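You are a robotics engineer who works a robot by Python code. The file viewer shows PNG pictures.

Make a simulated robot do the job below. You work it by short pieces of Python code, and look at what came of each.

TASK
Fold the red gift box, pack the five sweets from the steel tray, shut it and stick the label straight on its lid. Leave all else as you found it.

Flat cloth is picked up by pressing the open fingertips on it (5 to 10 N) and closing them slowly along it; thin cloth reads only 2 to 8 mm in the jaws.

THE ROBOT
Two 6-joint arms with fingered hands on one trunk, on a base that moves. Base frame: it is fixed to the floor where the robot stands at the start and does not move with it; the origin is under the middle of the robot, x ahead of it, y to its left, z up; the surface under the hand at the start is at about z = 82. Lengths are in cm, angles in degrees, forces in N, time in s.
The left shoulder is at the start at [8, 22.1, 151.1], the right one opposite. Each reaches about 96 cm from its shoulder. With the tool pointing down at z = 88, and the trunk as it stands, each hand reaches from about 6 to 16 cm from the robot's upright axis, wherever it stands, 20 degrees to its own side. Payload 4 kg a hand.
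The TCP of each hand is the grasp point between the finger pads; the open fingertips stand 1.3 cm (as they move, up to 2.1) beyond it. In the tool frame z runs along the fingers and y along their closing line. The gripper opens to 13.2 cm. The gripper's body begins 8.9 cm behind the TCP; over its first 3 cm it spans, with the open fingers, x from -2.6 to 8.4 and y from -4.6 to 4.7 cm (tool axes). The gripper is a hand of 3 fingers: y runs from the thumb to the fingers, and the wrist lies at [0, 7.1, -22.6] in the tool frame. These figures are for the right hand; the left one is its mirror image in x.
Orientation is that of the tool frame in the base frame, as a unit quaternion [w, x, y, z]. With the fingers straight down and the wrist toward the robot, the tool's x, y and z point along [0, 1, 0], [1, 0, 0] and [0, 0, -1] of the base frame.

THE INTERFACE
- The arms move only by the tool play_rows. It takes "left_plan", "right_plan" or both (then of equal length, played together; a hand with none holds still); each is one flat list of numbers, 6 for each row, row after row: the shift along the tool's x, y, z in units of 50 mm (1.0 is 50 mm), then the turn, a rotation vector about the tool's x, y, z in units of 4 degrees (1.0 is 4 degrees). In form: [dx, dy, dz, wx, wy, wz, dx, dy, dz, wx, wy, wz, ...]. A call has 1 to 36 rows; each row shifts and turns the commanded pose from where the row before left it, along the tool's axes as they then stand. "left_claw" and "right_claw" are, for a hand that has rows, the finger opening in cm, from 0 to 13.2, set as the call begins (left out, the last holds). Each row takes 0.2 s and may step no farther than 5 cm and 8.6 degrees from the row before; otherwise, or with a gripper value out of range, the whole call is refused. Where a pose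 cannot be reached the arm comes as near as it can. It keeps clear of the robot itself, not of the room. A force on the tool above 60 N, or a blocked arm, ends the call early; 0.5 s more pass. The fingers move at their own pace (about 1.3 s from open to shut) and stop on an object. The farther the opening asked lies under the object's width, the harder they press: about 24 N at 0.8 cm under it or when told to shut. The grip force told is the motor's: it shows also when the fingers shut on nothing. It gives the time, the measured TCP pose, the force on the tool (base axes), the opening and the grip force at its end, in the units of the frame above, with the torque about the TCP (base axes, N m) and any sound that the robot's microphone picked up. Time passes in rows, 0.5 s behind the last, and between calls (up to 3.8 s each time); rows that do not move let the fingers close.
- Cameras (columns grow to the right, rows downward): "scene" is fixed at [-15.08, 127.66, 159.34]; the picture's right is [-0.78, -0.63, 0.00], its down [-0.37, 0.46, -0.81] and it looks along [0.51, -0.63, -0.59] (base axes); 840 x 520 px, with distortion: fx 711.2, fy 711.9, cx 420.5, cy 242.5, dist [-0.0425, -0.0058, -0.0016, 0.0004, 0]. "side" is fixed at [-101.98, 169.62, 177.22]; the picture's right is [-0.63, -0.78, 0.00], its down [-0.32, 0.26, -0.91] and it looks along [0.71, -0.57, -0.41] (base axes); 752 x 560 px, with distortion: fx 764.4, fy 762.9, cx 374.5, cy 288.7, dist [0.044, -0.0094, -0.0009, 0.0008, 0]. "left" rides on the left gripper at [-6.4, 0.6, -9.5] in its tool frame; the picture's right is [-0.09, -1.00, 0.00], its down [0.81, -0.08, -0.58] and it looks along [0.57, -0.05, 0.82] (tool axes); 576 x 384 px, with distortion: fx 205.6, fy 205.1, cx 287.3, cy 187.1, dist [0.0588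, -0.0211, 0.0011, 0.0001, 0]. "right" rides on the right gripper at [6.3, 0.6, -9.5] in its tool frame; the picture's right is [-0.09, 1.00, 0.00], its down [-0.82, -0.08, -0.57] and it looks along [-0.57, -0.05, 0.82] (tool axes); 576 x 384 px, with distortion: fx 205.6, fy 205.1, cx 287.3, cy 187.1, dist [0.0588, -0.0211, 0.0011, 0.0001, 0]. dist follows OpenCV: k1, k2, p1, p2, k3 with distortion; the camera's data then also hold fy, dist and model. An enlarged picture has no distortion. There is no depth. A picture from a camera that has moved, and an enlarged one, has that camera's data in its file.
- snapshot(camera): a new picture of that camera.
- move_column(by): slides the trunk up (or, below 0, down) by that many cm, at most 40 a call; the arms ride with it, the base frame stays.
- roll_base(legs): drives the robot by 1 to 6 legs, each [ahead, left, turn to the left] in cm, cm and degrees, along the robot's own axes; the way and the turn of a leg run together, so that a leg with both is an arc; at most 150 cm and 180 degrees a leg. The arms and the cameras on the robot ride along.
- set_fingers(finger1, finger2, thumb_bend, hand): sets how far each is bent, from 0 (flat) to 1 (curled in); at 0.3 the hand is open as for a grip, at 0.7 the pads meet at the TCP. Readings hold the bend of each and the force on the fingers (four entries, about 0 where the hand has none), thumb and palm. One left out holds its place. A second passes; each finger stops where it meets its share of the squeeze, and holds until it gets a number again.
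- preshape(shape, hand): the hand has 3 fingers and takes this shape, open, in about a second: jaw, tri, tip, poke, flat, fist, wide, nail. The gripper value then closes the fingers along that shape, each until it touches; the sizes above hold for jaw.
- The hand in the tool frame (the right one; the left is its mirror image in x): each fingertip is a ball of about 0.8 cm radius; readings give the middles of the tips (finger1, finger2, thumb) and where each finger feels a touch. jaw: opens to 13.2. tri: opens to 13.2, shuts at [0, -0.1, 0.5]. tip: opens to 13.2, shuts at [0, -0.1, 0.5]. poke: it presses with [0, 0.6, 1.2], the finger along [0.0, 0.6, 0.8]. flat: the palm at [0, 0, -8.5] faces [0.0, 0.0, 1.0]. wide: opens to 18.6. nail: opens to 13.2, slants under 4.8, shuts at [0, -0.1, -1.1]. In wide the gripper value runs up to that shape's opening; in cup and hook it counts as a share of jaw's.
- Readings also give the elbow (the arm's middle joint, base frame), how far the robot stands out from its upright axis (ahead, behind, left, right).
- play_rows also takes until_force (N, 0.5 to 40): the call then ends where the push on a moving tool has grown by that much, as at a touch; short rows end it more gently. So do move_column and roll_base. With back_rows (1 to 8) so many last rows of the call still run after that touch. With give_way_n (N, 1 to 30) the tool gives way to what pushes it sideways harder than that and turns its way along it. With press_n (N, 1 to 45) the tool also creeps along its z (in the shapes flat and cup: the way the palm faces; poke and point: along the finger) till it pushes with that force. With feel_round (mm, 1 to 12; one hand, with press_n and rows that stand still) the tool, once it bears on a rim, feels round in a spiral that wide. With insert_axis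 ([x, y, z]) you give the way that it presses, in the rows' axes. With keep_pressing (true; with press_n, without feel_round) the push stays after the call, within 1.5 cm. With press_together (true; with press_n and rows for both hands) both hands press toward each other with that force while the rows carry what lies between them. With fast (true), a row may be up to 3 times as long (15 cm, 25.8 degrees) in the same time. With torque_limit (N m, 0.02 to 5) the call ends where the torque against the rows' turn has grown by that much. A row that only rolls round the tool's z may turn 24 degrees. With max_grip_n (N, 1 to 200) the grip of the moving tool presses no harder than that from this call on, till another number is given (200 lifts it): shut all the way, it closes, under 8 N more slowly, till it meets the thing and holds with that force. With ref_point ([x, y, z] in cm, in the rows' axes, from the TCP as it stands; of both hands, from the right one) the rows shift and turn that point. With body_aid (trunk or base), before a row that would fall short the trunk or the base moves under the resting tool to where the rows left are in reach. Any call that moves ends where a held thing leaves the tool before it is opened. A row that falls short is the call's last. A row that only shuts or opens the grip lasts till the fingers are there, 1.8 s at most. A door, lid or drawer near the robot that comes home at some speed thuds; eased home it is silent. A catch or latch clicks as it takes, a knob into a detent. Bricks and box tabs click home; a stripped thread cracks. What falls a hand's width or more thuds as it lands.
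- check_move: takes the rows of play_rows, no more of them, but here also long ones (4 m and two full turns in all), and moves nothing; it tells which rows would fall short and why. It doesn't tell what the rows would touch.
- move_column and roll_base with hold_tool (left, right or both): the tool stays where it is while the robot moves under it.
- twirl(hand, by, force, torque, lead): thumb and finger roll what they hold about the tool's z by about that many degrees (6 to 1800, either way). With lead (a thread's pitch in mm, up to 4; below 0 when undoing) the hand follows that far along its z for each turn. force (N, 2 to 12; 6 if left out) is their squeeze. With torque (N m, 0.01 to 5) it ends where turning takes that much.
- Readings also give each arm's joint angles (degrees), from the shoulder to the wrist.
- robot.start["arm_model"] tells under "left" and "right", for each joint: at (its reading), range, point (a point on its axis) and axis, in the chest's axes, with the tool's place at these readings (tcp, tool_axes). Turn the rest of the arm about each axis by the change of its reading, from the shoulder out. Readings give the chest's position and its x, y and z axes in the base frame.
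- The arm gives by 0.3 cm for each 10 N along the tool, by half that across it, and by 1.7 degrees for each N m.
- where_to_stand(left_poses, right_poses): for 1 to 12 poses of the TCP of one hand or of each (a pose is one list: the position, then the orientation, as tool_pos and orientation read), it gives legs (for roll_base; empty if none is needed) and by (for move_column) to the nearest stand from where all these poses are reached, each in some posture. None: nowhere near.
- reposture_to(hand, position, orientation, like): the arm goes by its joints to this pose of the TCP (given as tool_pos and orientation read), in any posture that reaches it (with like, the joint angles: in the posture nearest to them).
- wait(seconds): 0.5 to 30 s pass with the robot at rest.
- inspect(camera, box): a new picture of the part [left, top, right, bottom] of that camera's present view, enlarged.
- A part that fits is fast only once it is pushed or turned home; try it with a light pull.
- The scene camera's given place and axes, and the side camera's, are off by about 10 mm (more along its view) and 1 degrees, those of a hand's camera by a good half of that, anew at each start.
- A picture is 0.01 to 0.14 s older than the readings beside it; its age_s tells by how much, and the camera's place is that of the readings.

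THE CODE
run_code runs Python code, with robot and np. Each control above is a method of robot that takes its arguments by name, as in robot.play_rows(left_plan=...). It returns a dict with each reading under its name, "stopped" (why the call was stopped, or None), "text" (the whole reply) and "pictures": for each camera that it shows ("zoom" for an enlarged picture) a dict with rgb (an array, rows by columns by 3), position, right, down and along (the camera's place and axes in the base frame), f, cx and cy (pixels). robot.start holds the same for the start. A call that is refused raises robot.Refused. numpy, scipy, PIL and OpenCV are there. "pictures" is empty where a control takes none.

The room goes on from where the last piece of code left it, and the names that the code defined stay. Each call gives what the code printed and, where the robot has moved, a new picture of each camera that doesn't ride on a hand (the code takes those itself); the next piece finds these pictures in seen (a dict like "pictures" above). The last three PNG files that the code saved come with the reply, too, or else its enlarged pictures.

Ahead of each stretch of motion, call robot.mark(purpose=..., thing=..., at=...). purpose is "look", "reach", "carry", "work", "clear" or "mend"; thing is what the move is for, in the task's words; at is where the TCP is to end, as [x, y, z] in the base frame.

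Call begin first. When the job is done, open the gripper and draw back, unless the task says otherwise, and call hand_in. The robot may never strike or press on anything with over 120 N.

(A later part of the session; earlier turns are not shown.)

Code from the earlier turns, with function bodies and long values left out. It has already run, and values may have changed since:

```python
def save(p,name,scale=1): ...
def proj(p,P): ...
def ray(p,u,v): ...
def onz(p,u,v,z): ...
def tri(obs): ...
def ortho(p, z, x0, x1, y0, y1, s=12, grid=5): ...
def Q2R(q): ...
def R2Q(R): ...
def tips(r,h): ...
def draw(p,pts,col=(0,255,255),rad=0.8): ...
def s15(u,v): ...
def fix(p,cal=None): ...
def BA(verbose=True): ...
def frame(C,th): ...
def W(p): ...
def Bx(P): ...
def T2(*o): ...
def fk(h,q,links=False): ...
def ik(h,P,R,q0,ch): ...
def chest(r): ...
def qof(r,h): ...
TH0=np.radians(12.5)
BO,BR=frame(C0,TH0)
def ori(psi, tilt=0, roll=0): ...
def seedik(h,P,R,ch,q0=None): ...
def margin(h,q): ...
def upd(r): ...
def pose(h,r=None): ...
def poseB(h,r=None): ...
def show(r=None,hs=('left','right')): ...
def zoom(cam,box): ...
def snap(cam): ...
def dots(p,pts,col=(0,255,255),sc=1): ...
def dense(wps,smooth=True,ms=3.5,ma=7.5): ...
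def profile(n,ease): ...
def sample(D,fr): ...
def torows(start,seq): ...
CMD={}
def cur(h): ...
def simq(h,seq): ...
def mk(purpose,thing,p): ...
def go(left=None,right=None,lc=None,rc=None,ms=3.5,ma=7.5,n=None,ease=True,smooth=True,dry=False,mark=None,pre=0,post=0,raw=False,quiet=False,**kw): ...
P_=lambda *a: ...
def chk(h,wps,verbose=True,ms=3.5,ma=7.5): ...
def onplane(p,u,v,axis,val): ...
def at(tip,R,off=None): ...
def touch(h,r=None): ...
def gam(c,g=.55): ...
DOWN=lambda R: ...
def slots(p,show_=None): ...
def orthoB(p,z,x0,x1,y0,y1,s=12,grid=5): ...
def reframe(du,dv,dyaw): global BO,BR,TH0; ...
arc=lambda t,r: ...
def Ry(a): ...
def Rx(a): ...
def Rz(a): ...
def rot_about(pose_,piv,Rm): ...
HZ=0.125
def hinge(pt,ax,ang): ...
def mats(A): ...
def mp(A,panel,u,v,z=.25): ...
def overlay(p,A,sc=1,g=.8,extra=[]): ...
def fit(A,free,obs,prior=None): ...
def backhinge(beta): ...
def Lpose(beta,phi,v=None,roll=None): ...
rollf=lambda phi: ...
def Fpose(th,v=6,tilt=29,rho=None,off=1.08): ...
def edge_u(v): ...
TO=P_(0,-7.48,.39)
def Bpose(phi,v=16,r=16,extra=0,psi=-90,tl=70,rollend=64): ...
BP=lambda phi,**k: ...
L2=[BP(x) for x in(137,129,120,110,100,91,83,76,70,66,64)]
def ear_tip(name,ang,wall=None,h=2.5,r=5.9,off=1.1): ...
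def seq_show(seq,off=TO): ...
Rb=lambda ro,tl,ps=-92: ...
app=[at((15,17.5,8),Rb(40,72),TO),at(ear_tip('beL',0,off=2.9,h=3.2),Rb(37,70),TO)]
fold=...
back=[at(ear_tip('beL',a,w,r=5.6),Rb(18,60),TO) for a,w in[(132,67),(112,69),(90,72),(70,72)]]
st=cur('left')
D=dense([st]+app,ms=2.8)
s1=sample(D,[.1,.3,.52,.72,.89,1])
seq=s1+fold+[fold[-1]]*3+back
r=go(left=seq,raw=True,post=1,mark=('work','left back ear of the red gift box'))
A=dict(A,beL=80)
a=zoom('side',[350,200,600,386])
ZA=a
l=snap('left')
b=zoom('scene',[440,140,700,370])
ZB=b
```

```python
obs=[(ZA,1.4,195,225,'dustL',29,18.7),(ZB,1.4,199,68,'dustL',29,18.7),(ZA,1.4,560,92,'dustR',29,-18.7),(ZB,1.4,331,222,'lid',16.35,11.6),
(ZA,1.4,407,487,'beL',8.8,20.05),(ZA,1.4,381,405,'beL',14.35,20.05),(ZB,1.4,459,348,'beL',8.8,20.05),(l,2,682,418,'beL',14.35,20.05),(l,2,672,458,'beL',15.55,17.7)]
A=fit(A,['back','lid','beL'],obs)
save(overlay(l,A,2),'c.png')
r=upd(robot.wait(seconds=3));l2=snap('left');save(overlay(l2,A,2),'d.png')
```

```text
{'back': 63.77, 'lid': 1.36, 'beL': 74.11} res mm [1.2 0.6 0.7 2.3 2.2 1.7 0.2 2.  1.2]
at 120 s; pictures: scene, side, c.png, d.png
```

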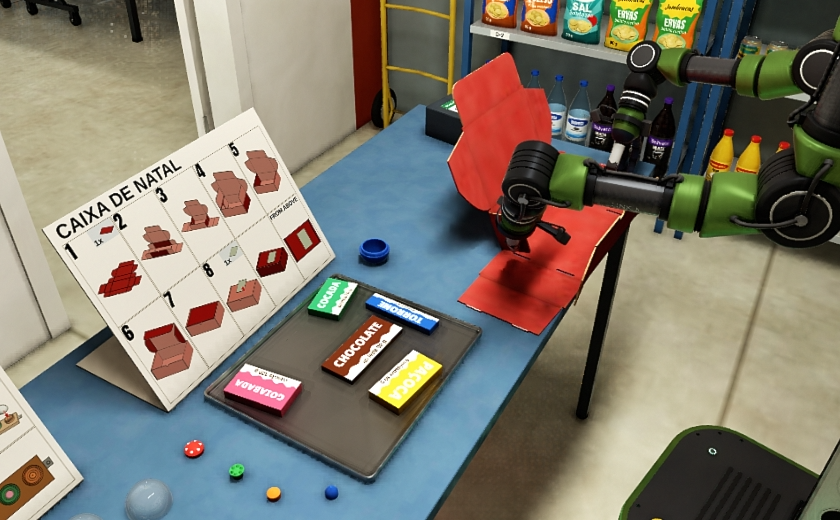

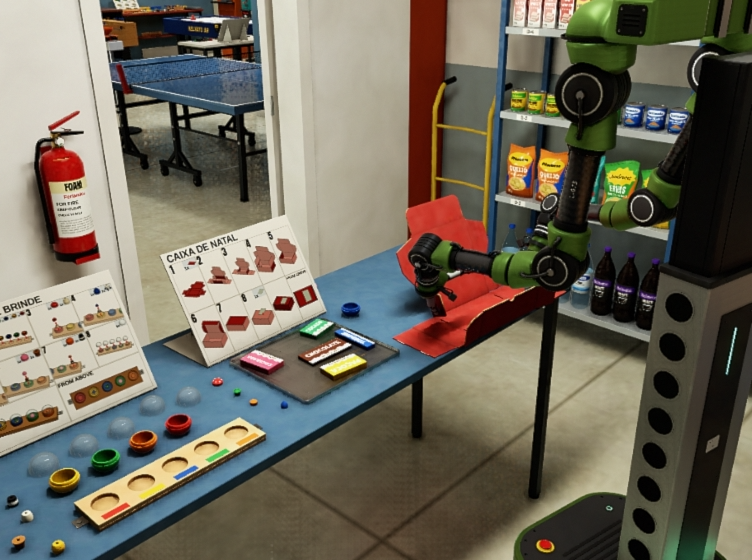

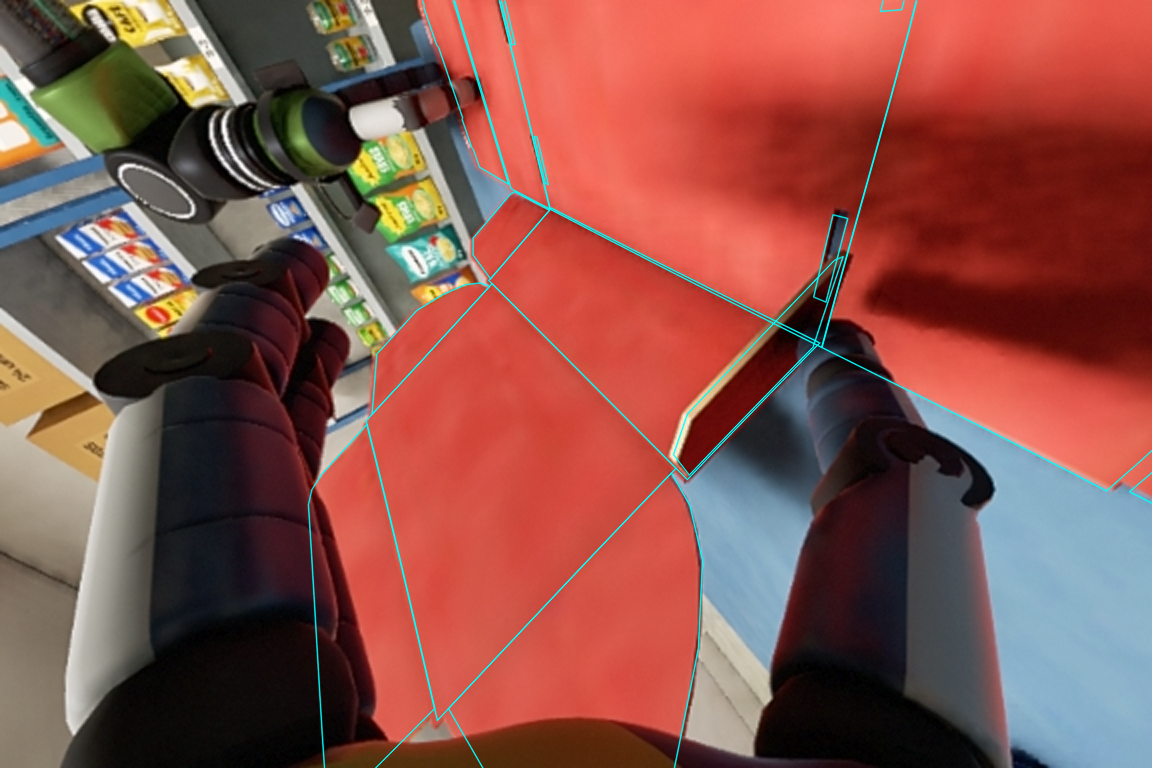

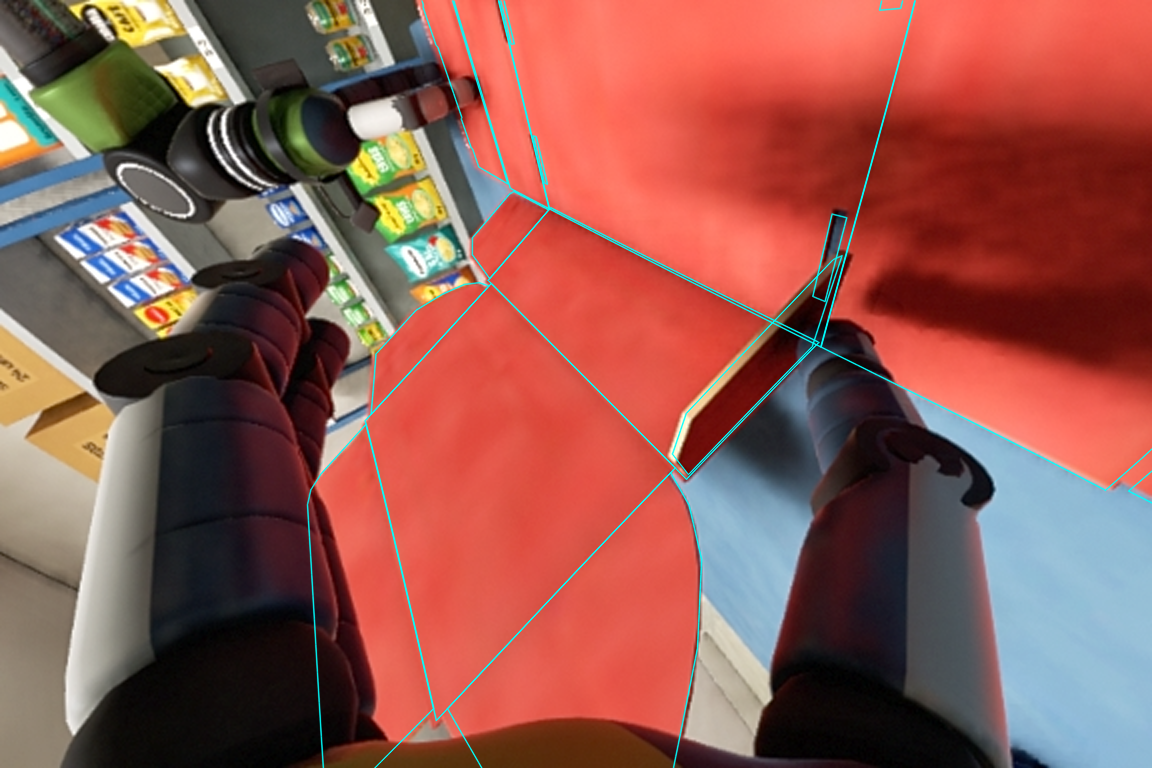

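```python
Rf=Ry(-3)@ori(-90,60)
app=[at((2.5,21.5,4.2),Rb(14,60),TO),at((-5,24.2,3.8),Rb(8,60),TO),at((-11.3,22.8,3.1),Rf,TO),at(ear_tip('feL',-10,off=2.6,h=2.7),Rf,TO)]
fold=[at(ear_tip('feL',a,w,off=o,r=rr),Rf,TO) for a,w,o,rr in[(-4,87,1.5,5.9),(12,91,1.3,5.9),(30,91,1.2,5.8),(50,90,1.1,5.8),(70,88,1.1,5.7),(90,85,1.1,5.6),(108,82,1.1,5.6),(124,80,1.1,5.6),(137,78,1.1,5.6),(144,78,1.1,5.6),(146,78,1.1,5.6)]]
back=[at(ear_tip('feL',a,w,r=5.6),Rf,TO) for a,w in[(135,79),(115,81),(92,83),(72,84)]]
s1=sample(dense([cur('left')]+app,ms=2.8),profile(11,True)[0])
seq=s1+fold+[fold[-1]]*3+back;seq_show(seq[:13]);go(left=seq,raw=True,dry=True);
```

```text
[ 4.2 16.6  4.1] fing [ 0.1  9.1 16.2] cam [-5.4 21.3 13.6]
[ 3.6 19.2  4.2] fing [-0.2 11.7 16.5] cam [-5.7 24.  14. ]
[ 2.3 21.7  4.2] fing [-1.  14.1 16.6] cam [-6.5 26.4 14.3]
[-0.1 23.1  4.1] fing [-2.9 15.6 16.6] cam [-8.6 27.9 14.5]
[-2.8 24.   3.9] fing [-5.2 16.4 16.5] cam [-11.   28.7  14.7]
[-5.7 24.2  3.7] fing [-7.6 16.6 16.4] cam [-13.5  28.9  14.8]
[-8.6 23.8  3.5] fing [-10.   16.3  16.3] cam [-16.1  28.4  14.8]
[-11.3  22.8   3.1] fing [-12.   15.2  15.9] cam [-18.3  27.3  14.7]
[-11.9  20.2   2.7] fing [-12.6  12.7  15.5] cam [-18.9  24.7  14.3]
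[-12.   18.5   2.5] fing [-12.7  10.9  15.3] cam [-19.   23.   14.1]
[-12.   17.7   2.4] fing [-12.7  10.2  15.2] cam [-19.   22.2  14. ]
[-10.2  18.1   2.5] fing [-10.9  10.6  15.3] cam [-17.2  22.6  14.1]
[-8.2 18.4  2.6] fing [-8.8 10.8 15.4] cam [-15.2  22.9  14.2]
left 29 rows qmin [  10.  -15.   87.   19.  -96. -121.    0.] qmax [ 38.   2. 102.  24. -79. -93.   0.] maxstep 4.0
every row is in reach
left fingertips at the last pose, as now bent (base frame): [[25.5, 27.7, 98.0], [27.9, 27.9, 98.1], [26.8, 35.4, 85.2]]
at 120 s; pictures: scene, side
```

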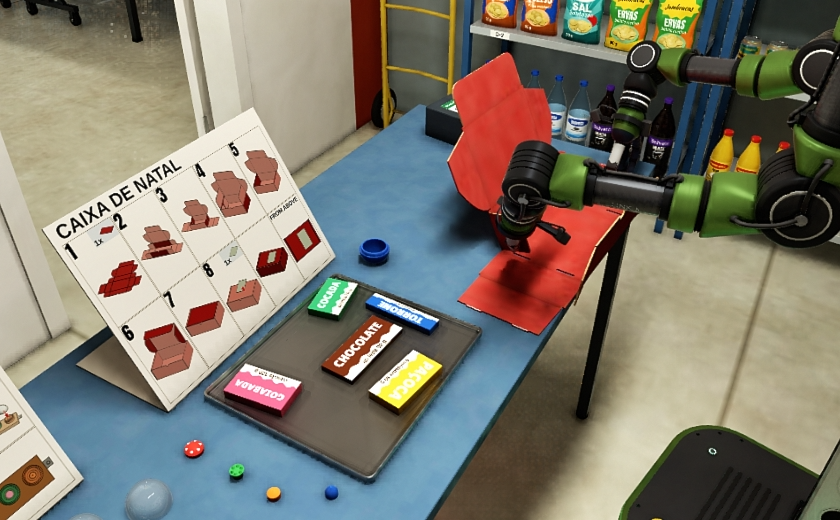

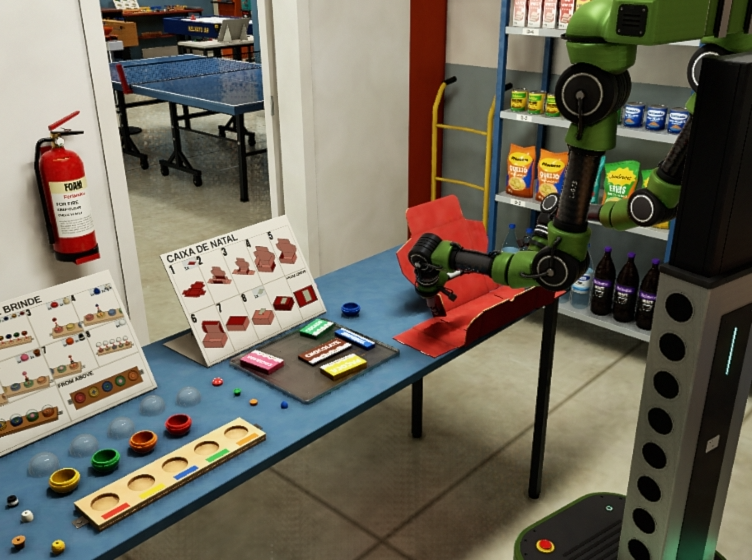

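```python
r=go(left=seq,raw=True,post=1,mark=('work','left front ear of the red gift box'))
print(touch('left'))
A=dict(A,feL=78,front=82);a=zoom('side',[350,200,600,386]);save(overlay(a,A,1.4),'a.png');ZA=a
l=snap('left');save(overlay(l,A,2),'c.png')
b=zoom('scene',[440,140,700,370]);save(overlay(b,A,1.4),'b.png');ZB=b
```

```text
t 126.7 stopped None | chest z 151.14 | []
  left [-3.67 11.57 10.1 ] z [ 0.02 -0.87 -0.5 ] y [-0.05 -0.5   0.86] F [-0.2  1.   0.6] open 13.1 ff [0.0, 0.1, 0.1, 0.0, 0.1, 0.0] q [20, -4, 94, 20, -91, -103]
     tips [[-5.23, 7.49, 16.22], [-2.78, 7.42, 16.26], [-3.31, 15.0, 3.43]]
None
at 127 s; pictures: scene, side, a.png, c.png, b.png
```

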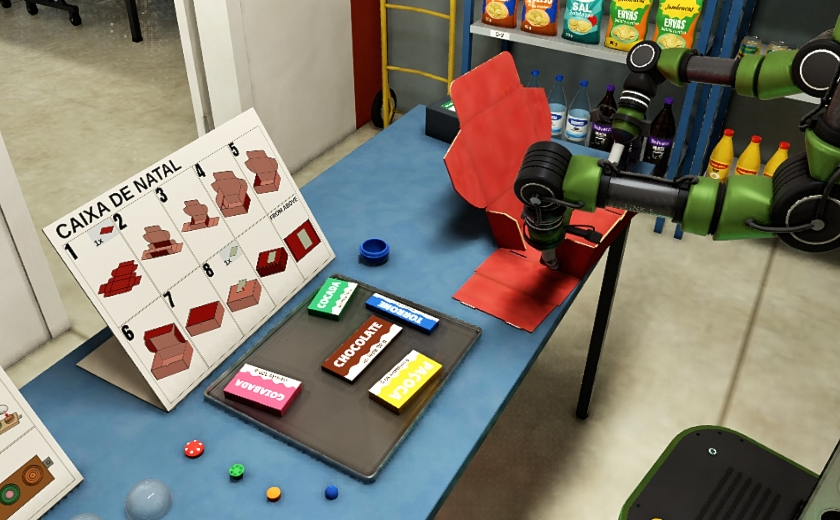

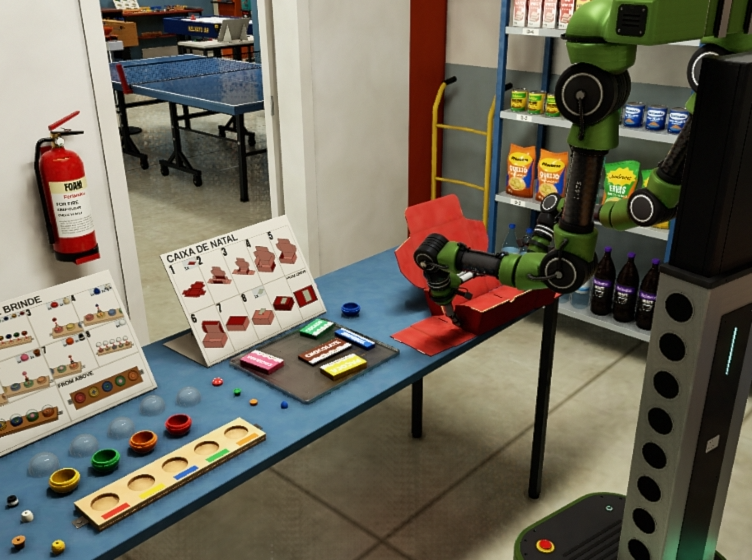

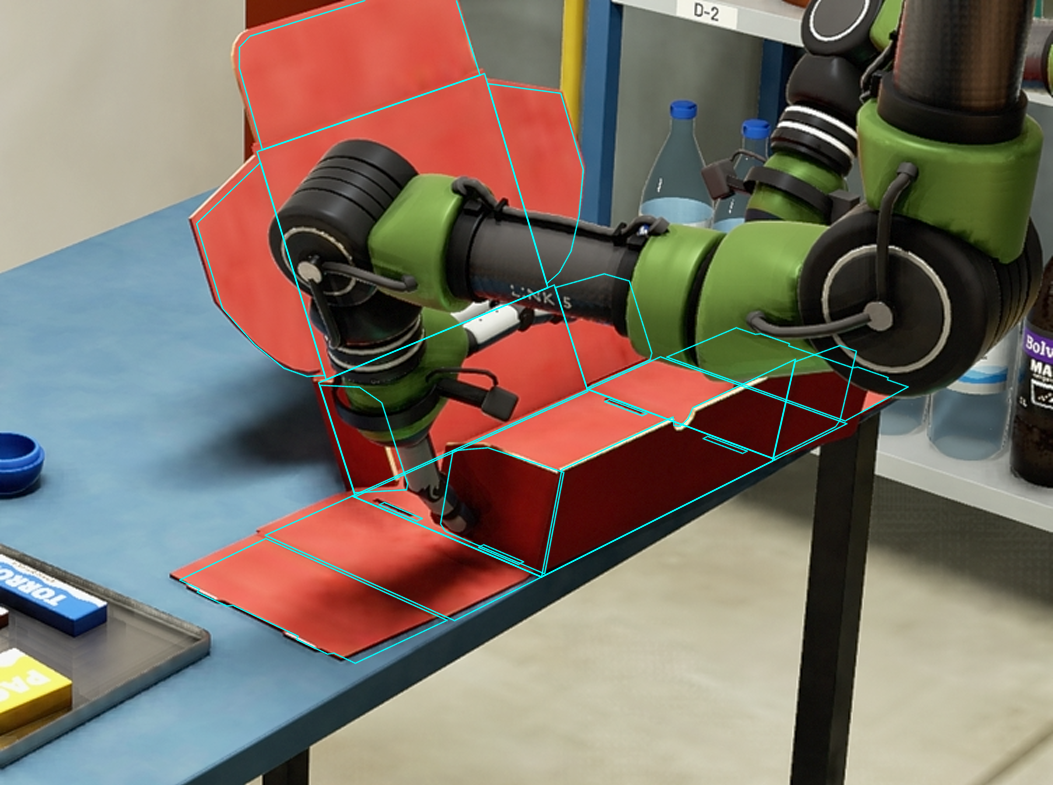

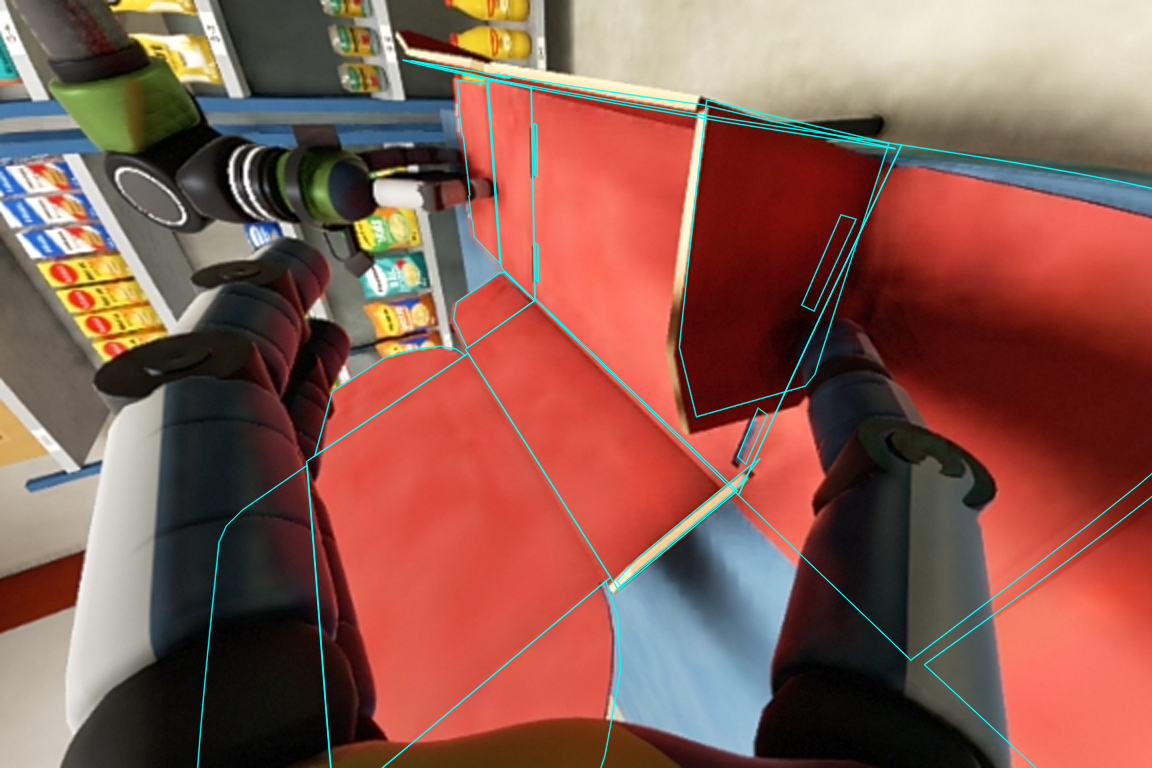

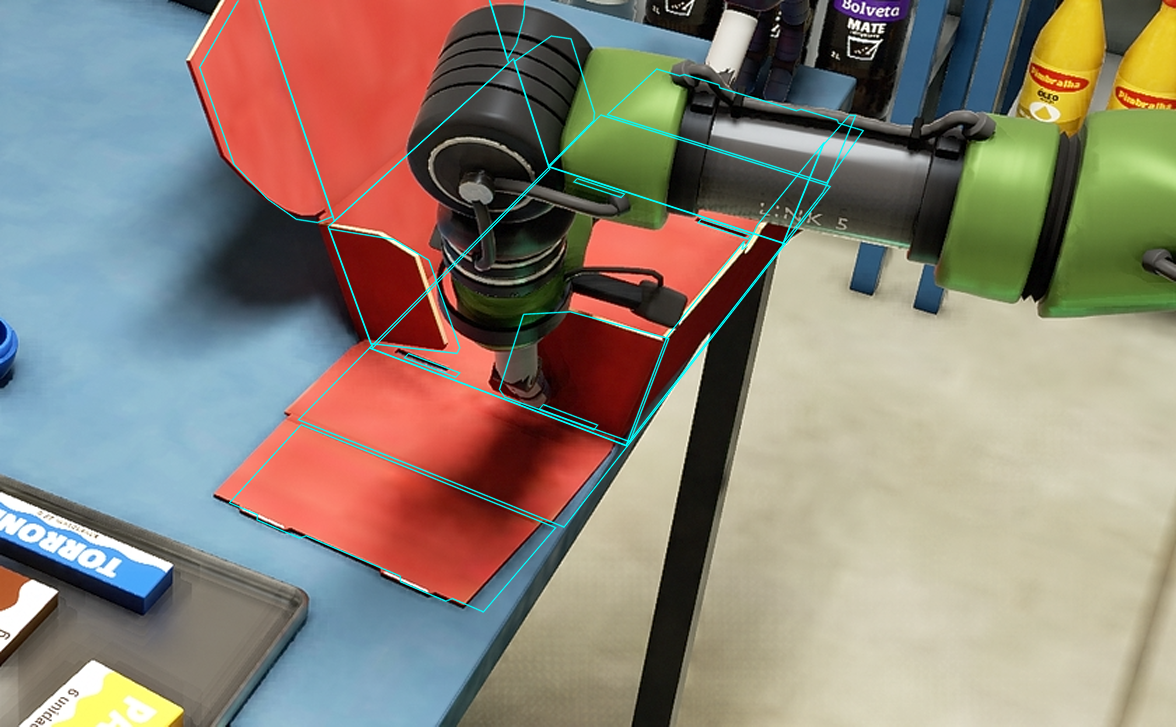

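```python
pL,RL=cur('left')
LW=[(pL+P_(.8,.3,5.5),Ry(-4)@ori(-90,52)),(P_(-.8,5.5,12.8),Ry(-6)@ori(-90,25)),(P_(.5,3.5,2.2),ori(-91,0))]
s=go(left=LW,dry=True)
for p,R in s['left']: print((p+R@P_(0,-5.2,.4)).round(1),end='')
r=go(left=LW,lc=8.5,mark=('reach','red gift box (hold its floor)'))
p,R=cur('left');r=go(left=[(p+P_(0,0,-.4),R)]*4,raw=True,press_n=15,mark=('work','red gift box (hold its floor)'));print(touch('left'))
a=zoom('side',[350,200,600,386]);ZA=a;b=zoom('scene',[440,140,700,370]);ZB=b;print(slots(b).round(2))
A=dict(A,u=.5,yaw=-1.1,front=79,feL=80,feR=-10)
save(overlay(a,A,1.4),'a.png');save(overlay(b,A,1.4),'b.png');l=snap('left');save(overlay(l,A,2),'c.png')
```

```text
left 11 rows qmin [ -23.   -4.   66.  -35. -104. -101.    0.] qmax [ 20.  15. 108.  19. -93. -61.   0.] maxstep 11.0
every row is in reach
left fingertips at the last pose, as now bent (base frame): [[30.9, 16.6, 83.8], [33.3, 16.8, 83.8], [31.2, 31.6, 83.9]]
[-3.4 14.2  6.8][-3.  14.7 10.3][-2.3 14.8 11.1][-1.7 13.3 11. ][-1.1 11.4 10.7][-0.6 10.1 10.3][-0.2  9.5  9.2][0.2 9.1 7.1][0.4 8.8 4.4][0.6 8.7 2.6][0.6 8.7 1.8]t 129.5 stopped None | chest z 151.17 | []
  left [0.49 3.29 2.42] z [ 0.  0. -1.] y [-0.01 -1.   -0.  ] F [-0.1  0.2  0.1] open 8.56 ff [0.0, 0.1, 0.1, 0.1, 0.0, 0.0] q [-23, 14, 68, -35, -102, -61]
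     tips [[-0.82, -1.68, 1.95], [1.62, -1.76, 1.96], [0.56, 8.49, 1.97]]
t 131.0 stopped None | chest z 151.1 | []
  left [0.6  3.34 1.73] z [ 0.   -0.01 -1.  ] y [-0.02 -1.    0.01] F [-4.3  1.9 16.6] open 8.37 ff [5.8, 6.3, 0.1, 0.0, 4.7, 0.0] q [-23, 15, 66, -34, -100, -60]
     tips [[-0.72, -1.63, 1.32], [1.72, -1.72, 1.33], [0.7, 8.52, 1.25]]
[([-0.64, -1.73, 0.4], [0.07, -0.1, -0.92]), ([1.65, -1.93, 0.45], [-0.07, -0.21, -0.88]), ([0.67, 9.08, 0.38], [-0.03, 0.56, -0.87])]
[[  5.12  11.81]
 [ -4.08 -11.97]]
at 131 s; pictures: scene, side, a.png, b.png, c.png
```

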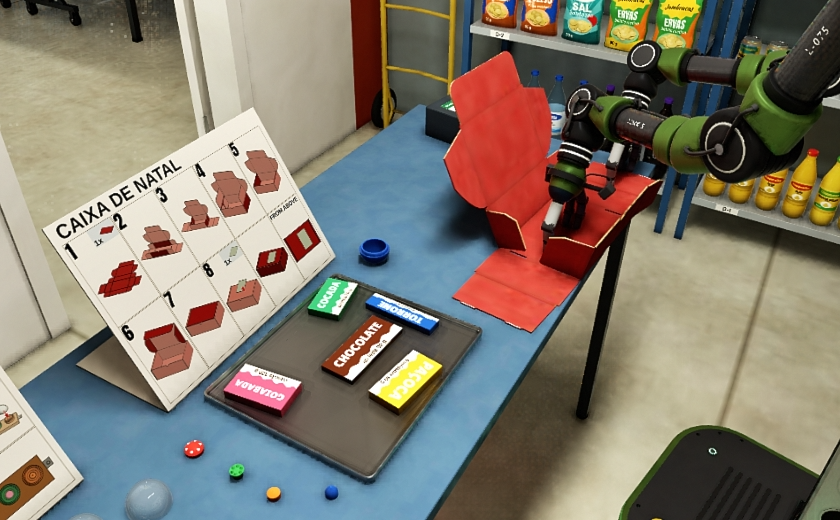

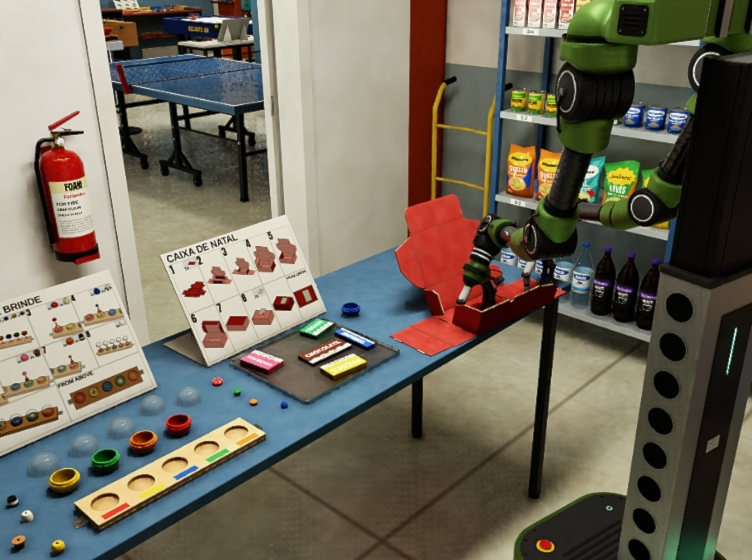

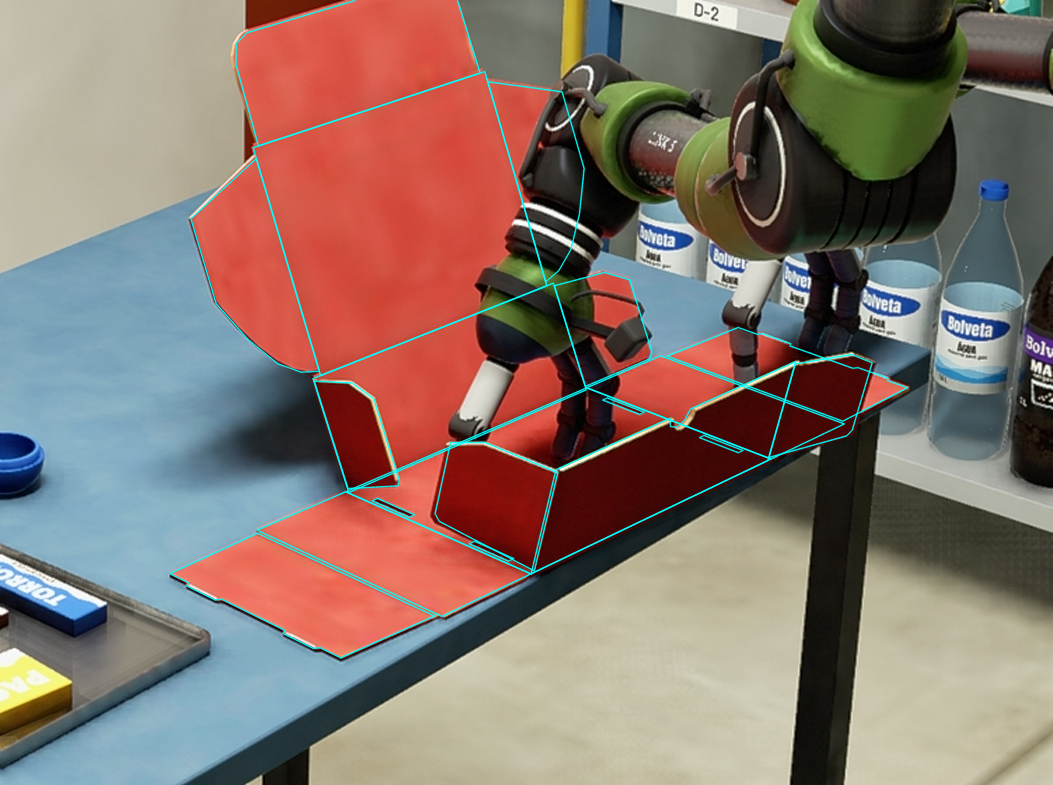

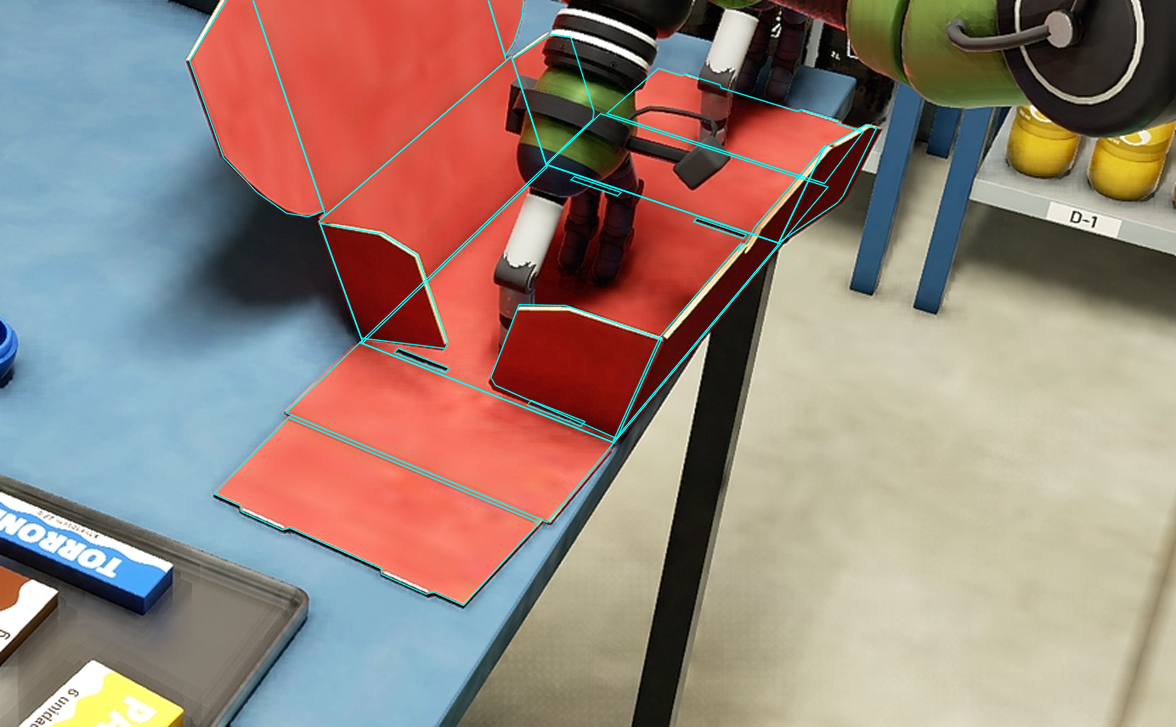

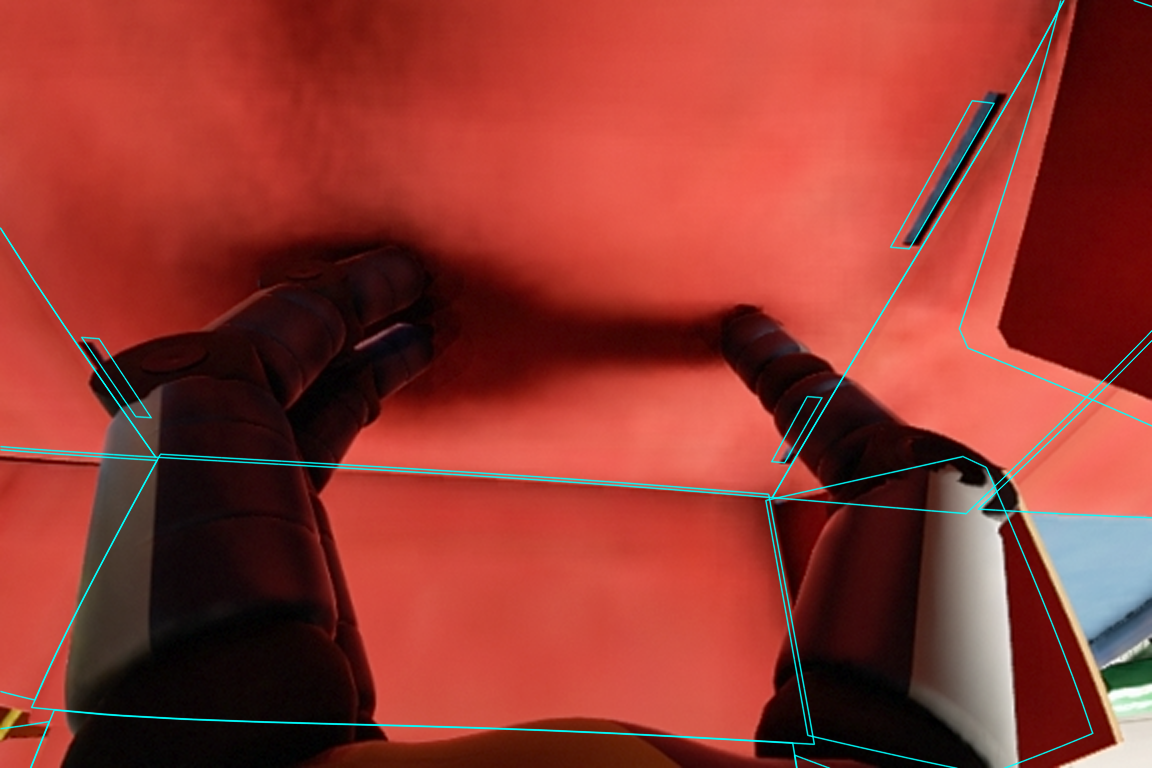

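```python
reframe(.5,0,-1.1);A=dict(A,u=0,yaw=0)
print([round(edge_u(v),2) for v in(-29,-20,0,20,29)])
TR=P_(0,-5.65,.41)
pR,RR_=cur('right')
Rr=lambda ro,tl=75,ps=91: Ry(-ro)@ori(ps,tl)
app=[(pR+P_(0,-.3,3.2),ori(-78,6)),(P_(2,-27,9.5),ori(-5,40)),(P_(7,-25.5,9.5),Ry(-18)@ori(58,66)),at((12.2,-23,3),Rr(33),TR),at(ear_tip('beR',0,off=2.4,h=3.4),Rr(35),TR)]
s=go(right=app,dry=True,ma=8.2)
for p,R in s['right'][::2]: print((p+R@TR).round(1),'fing',(p+R@P_(0,5.55,.5)).round(1),'cam',(p+R@P_(6.3,.6,-9.5)).round(1))
foldB=[at(ear_tip('beR',a,w,off=o,r=rr,h=h),Rr(ro),TR) for a,w,o,rr,h,ro in[(8,68,1.6,5.9,3.0,34),(25,73,1.3,5.9,2.6,31),(45,73,1.15,5.8,2.2,28),(65,70,1.1,5.7,1.9,25),(85,67,1.1,5.6,1.7,22),(105,64,1.1,5.6,1.6,20),(122,62,1.1,5.6,1.6,19),(136,61,1.1,5.6,1.6,18),(144,61,1.1,5.6,1.6,18),(146,61,1.1,5.6,1.6,18)]]
backB=[at(ear_tip('beR',a,w,r=5.6,h=1.6),Rr(18),TR) for a,w in[(135,62),(114,63),(92,64),(70,64)]]
for p,R in foldB: print((p+R@TR).round(1),'fing',(p+R@P_(0,5.55,.5)).round(1),'cam',(p+R@P_(6.3,.6,-9.5)).round(1))
chk('right',app+foldB)
```

```text
[np.float64(-5.03), np.float64(-5.78), np.float64(-7.44), np.float64(-9.11), np.float64(-9.85)]
right 29 rows qmin [  -5.   -2.   13.    0. -104. -160.    0.] qmax [ 15.  38.  95.  61. -51.  75.   0.] maxstep 15.0
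every row is in reach
right fingertips at the last pose, as now bent (base frame): [[37.6, 5.8, 90.5], [39.6, 5.8, 91.8], [43.9, 3.4, 83.9]]
[ -0.7 -19.    2.3] fing [  0.3 -30.2   2.5] cam [  6.1 -24.5  12.4]
[ -1.9 -19.8   4.3] fing [  1.6 -30.3   5.9] cam [  5.2 -22.3  15.3]
[ -2.7 -21.    5.1] fing [  3.  -30.2   8. ] cam [  3.6 -20.9  16.8]
[ -3.1 -22.5   5.6] fing [  4.3 -29.8   9.8] cam [  1.8 -20.   17.7]
[ -3.  -24.2   5.8] fing [  5.4 -29.1  11.3] cam [ -0.1 -19.7  18. ]
[ -2.5 -25.9   5.7] fing [  6.3 -28.1  12.3] cam [ -2.1 -19.9  17.6]
[ -1.5 -27.    5.3] fing [  6.7 -26.9  13. ] cam [ -3.9 -20.8  16.8]
[  0.2 -27.6   4.8] fing [  6.9 -25.9  13.6] cam [ -5.2 -22.5  15.8]
[  2.3 -27.9   4.4] fing [  7.1 -24.9  14.1] cam [ -5.7 -24.4  14.4]
[  4.6 -27.8   4.2] fing [  7.1 -24.   14.4] cam [ -5.3 -26.5  12.9]
[  6.9 -27.4   4.1] fing [  7.  -23.4  14.6] cam [ -4.2 -28.6  11.2]
[  9.1 -26.6   4. ] fing [  6.8 -22.6  14.2] cam [ -2.3 -30.4   9.7]
[ 11.2 -24.9   3.4] fing [  6.7 -21.3  13.1] cam [  0.4 -31.2   8. ]
[ 12.2 -21.4   2.6] fing [  6.1 -18.4  11.6] cam [  2.2 -29.4   6.3]
[ 11.8 -18.2   2.1] fing [  5.6 -15.2  10.9] cam [  1.8 -26.3   5.6]
[ 10.  -18.4   2.6] fing [  3.9 -15.4  11.5] cam [  0.1 -26.5   6.3]
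[  7.7 -18.2   3. ] fing [  2.  -15.2  12.2] cam [ -2.1 -26.3   7.2]
[  5.6 -17.2   3.2] fing [  0.5 -14.3  12.7] cam [ -3.8 -25.3   7.9]
[  4.4 -15.7   3.5] fing [ -0.2 -12.8  13.3] cam [ -4.8 -23.8   8.7]
[  3.8 -13.9   3.8] fing [ -0.3 -10.9  13.8] cam [ -5.2 -22.    9.5]
[  3.7 -11.9   4.1] fing [-0.  -9.  14.2] cam [ -5. -20.  10.]
[  4.2 -10.3   4. ] fing [ 0.6 -7.3 14.2] cam [ -4.4 -18.4  10.2]
[ 4.8 -9.1  3.8] fing [ 1.4 -6.1 14. ] cam [ -3.7 -17.1  10.1]
[ 5.3 -8.4  3.6] fing [ 1.9 -5.5 13.8] cam [ -3.2 -16.5   9.8]
[ 5.4 -8.3  3.5] fing [ 2.  -5.3 13.7] cam [ -3.1 -16.4   9.8]
35 every row is in reach
    end [  -4.   17.   56.   40.  -65. -115.    0.]
at 131 s; pictures: scene, side
```

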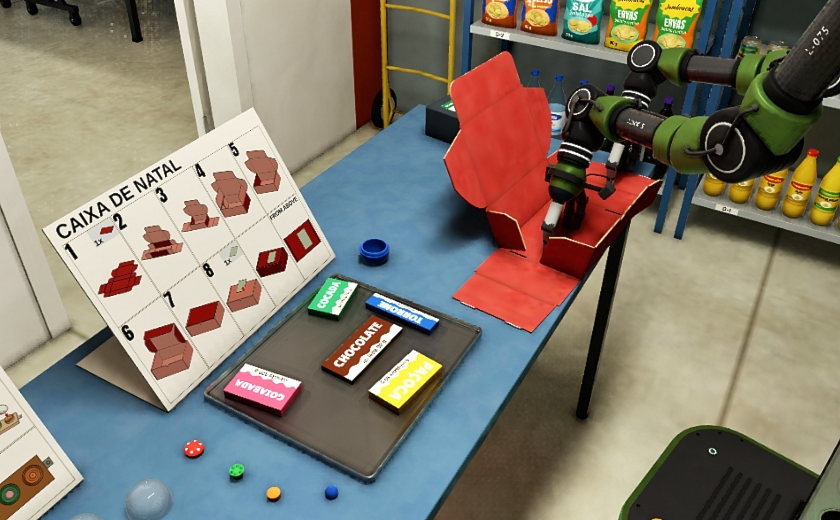

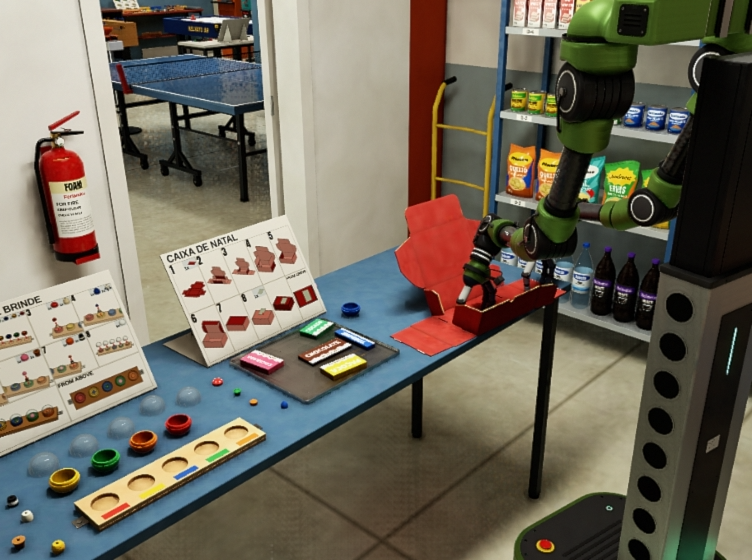

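```python
print(A, BO, TH0)
print([ (np.round(p,2)) for p,R in app])
print([ (np.round(p,2)) for p,R in foldB])
print([ (np.round(p,2)) for p,R in backB])
z1=zoom('side',[350,200,600,386]); z2=zoom('scene',[440,140,700,370])
```

```text
{'u': 0, 'v': 0, 'z': 0, 'yaw': 0, 'pitch': 0, 'roll': 0, 'front': 79, 'back': np.float64(63.76881776593267), 'lid': np.float64(1.355589478567144), 'tuck': 0, 'feL': 80, 'feR': -10, 'beL': np.float64(74.11458995843113), 'beR': 0, 'dustL': 1, 'dustR': 0, 'outL': 0, 'outR': 0, 'inL': 0, 'inR': 0} [31.92613712 20.64768322 81.94      ] 0.05427973973702366
[array([ -0.2 , -24.86,   4.84]), array([  2. , -27. ,   9.5]), array([  7. , -25.5,   9.5]), array([  9.15, -21.93,   7.66]), array([  8.6 , -17.16,   6.66])]
[array([  6.85, -17.33,   7.22]), array([  4.77, -17.16,   7.76]), array([  3.02, -16.18,   8.09]), array([  2.01, -14.67,   8.55]), array([  1.67, -12.85,   8.98]), array([  1.81, -10.88,   9.28]), array([ 2.36, -9.23,  9.3 ]), array([ 3.09, -8.  ,  9.08]), array([ 3.53, -7.38,  8.84]), array([ 3.65, -7.24,  8.77])]
[array([ 2.98, -8.08,  9.05]), array([ 2.18, -9.99,  9.36]), array([  2.05, -12.17,   9.32]), array([  2.72, -14.21,   8.99])]
at 131 s; pictures: 212_zoom.png, 213_zoom.png
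```

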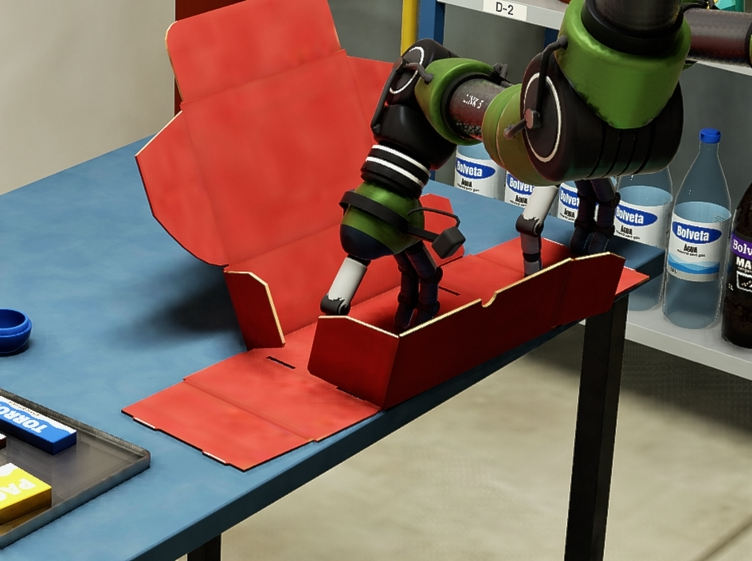

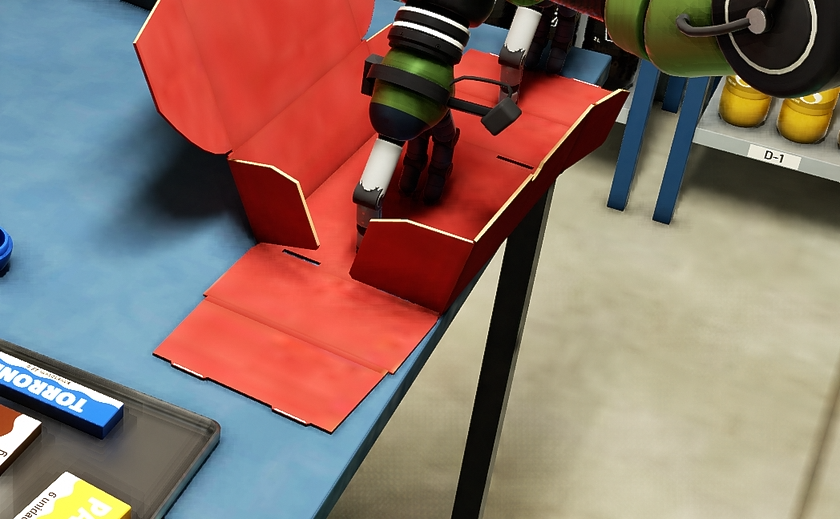

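```python
app2=[(p+np.array([0,0,.55]),R) for p,R in app]
r=go(right=app2,rc=9.5,ma=8.2,mark=('reach','right back ear of the gift box'))
CMD.pop('right',None)
print(touch('right'), 'wanted', app[-1][0].round(2), app[-1][1][:,2].round(2))
z1=zoom('side',[350,200,600,386]); z2=zoom('scene',[440,140,700,370]); pr=snap('right')
save(overlay(z1,A,1.4),'a.png'); save(overlay(z2,A,1.4),'b.png'); save(overlay(pr,A,2),'c.png')
```

```text
t 137.5 stopped None | chest z 151.22 | []
  right [  8.3  -17.01   6.45] z [ 0.13  0.96 -0.24] y [-0.55  0.27  0.79] F [ 0.8 -0.5 -0.1] open 9.38 ff [0.1, 0.0, 0.0, 0.0, 0.0, 0.0] q [8, 27, 34, 56, -53, -149]
     tips [[4.37, -15.02, 10.02], [6.41, -14.96, 11.42], [11.5, -18.14, 1.9]]
None wanted [  8.6  -17.16   6.66] [ 0.13  0.97 -0.22]
at 137 s; pictures: scene, side, a.png, b.png, c.png
```

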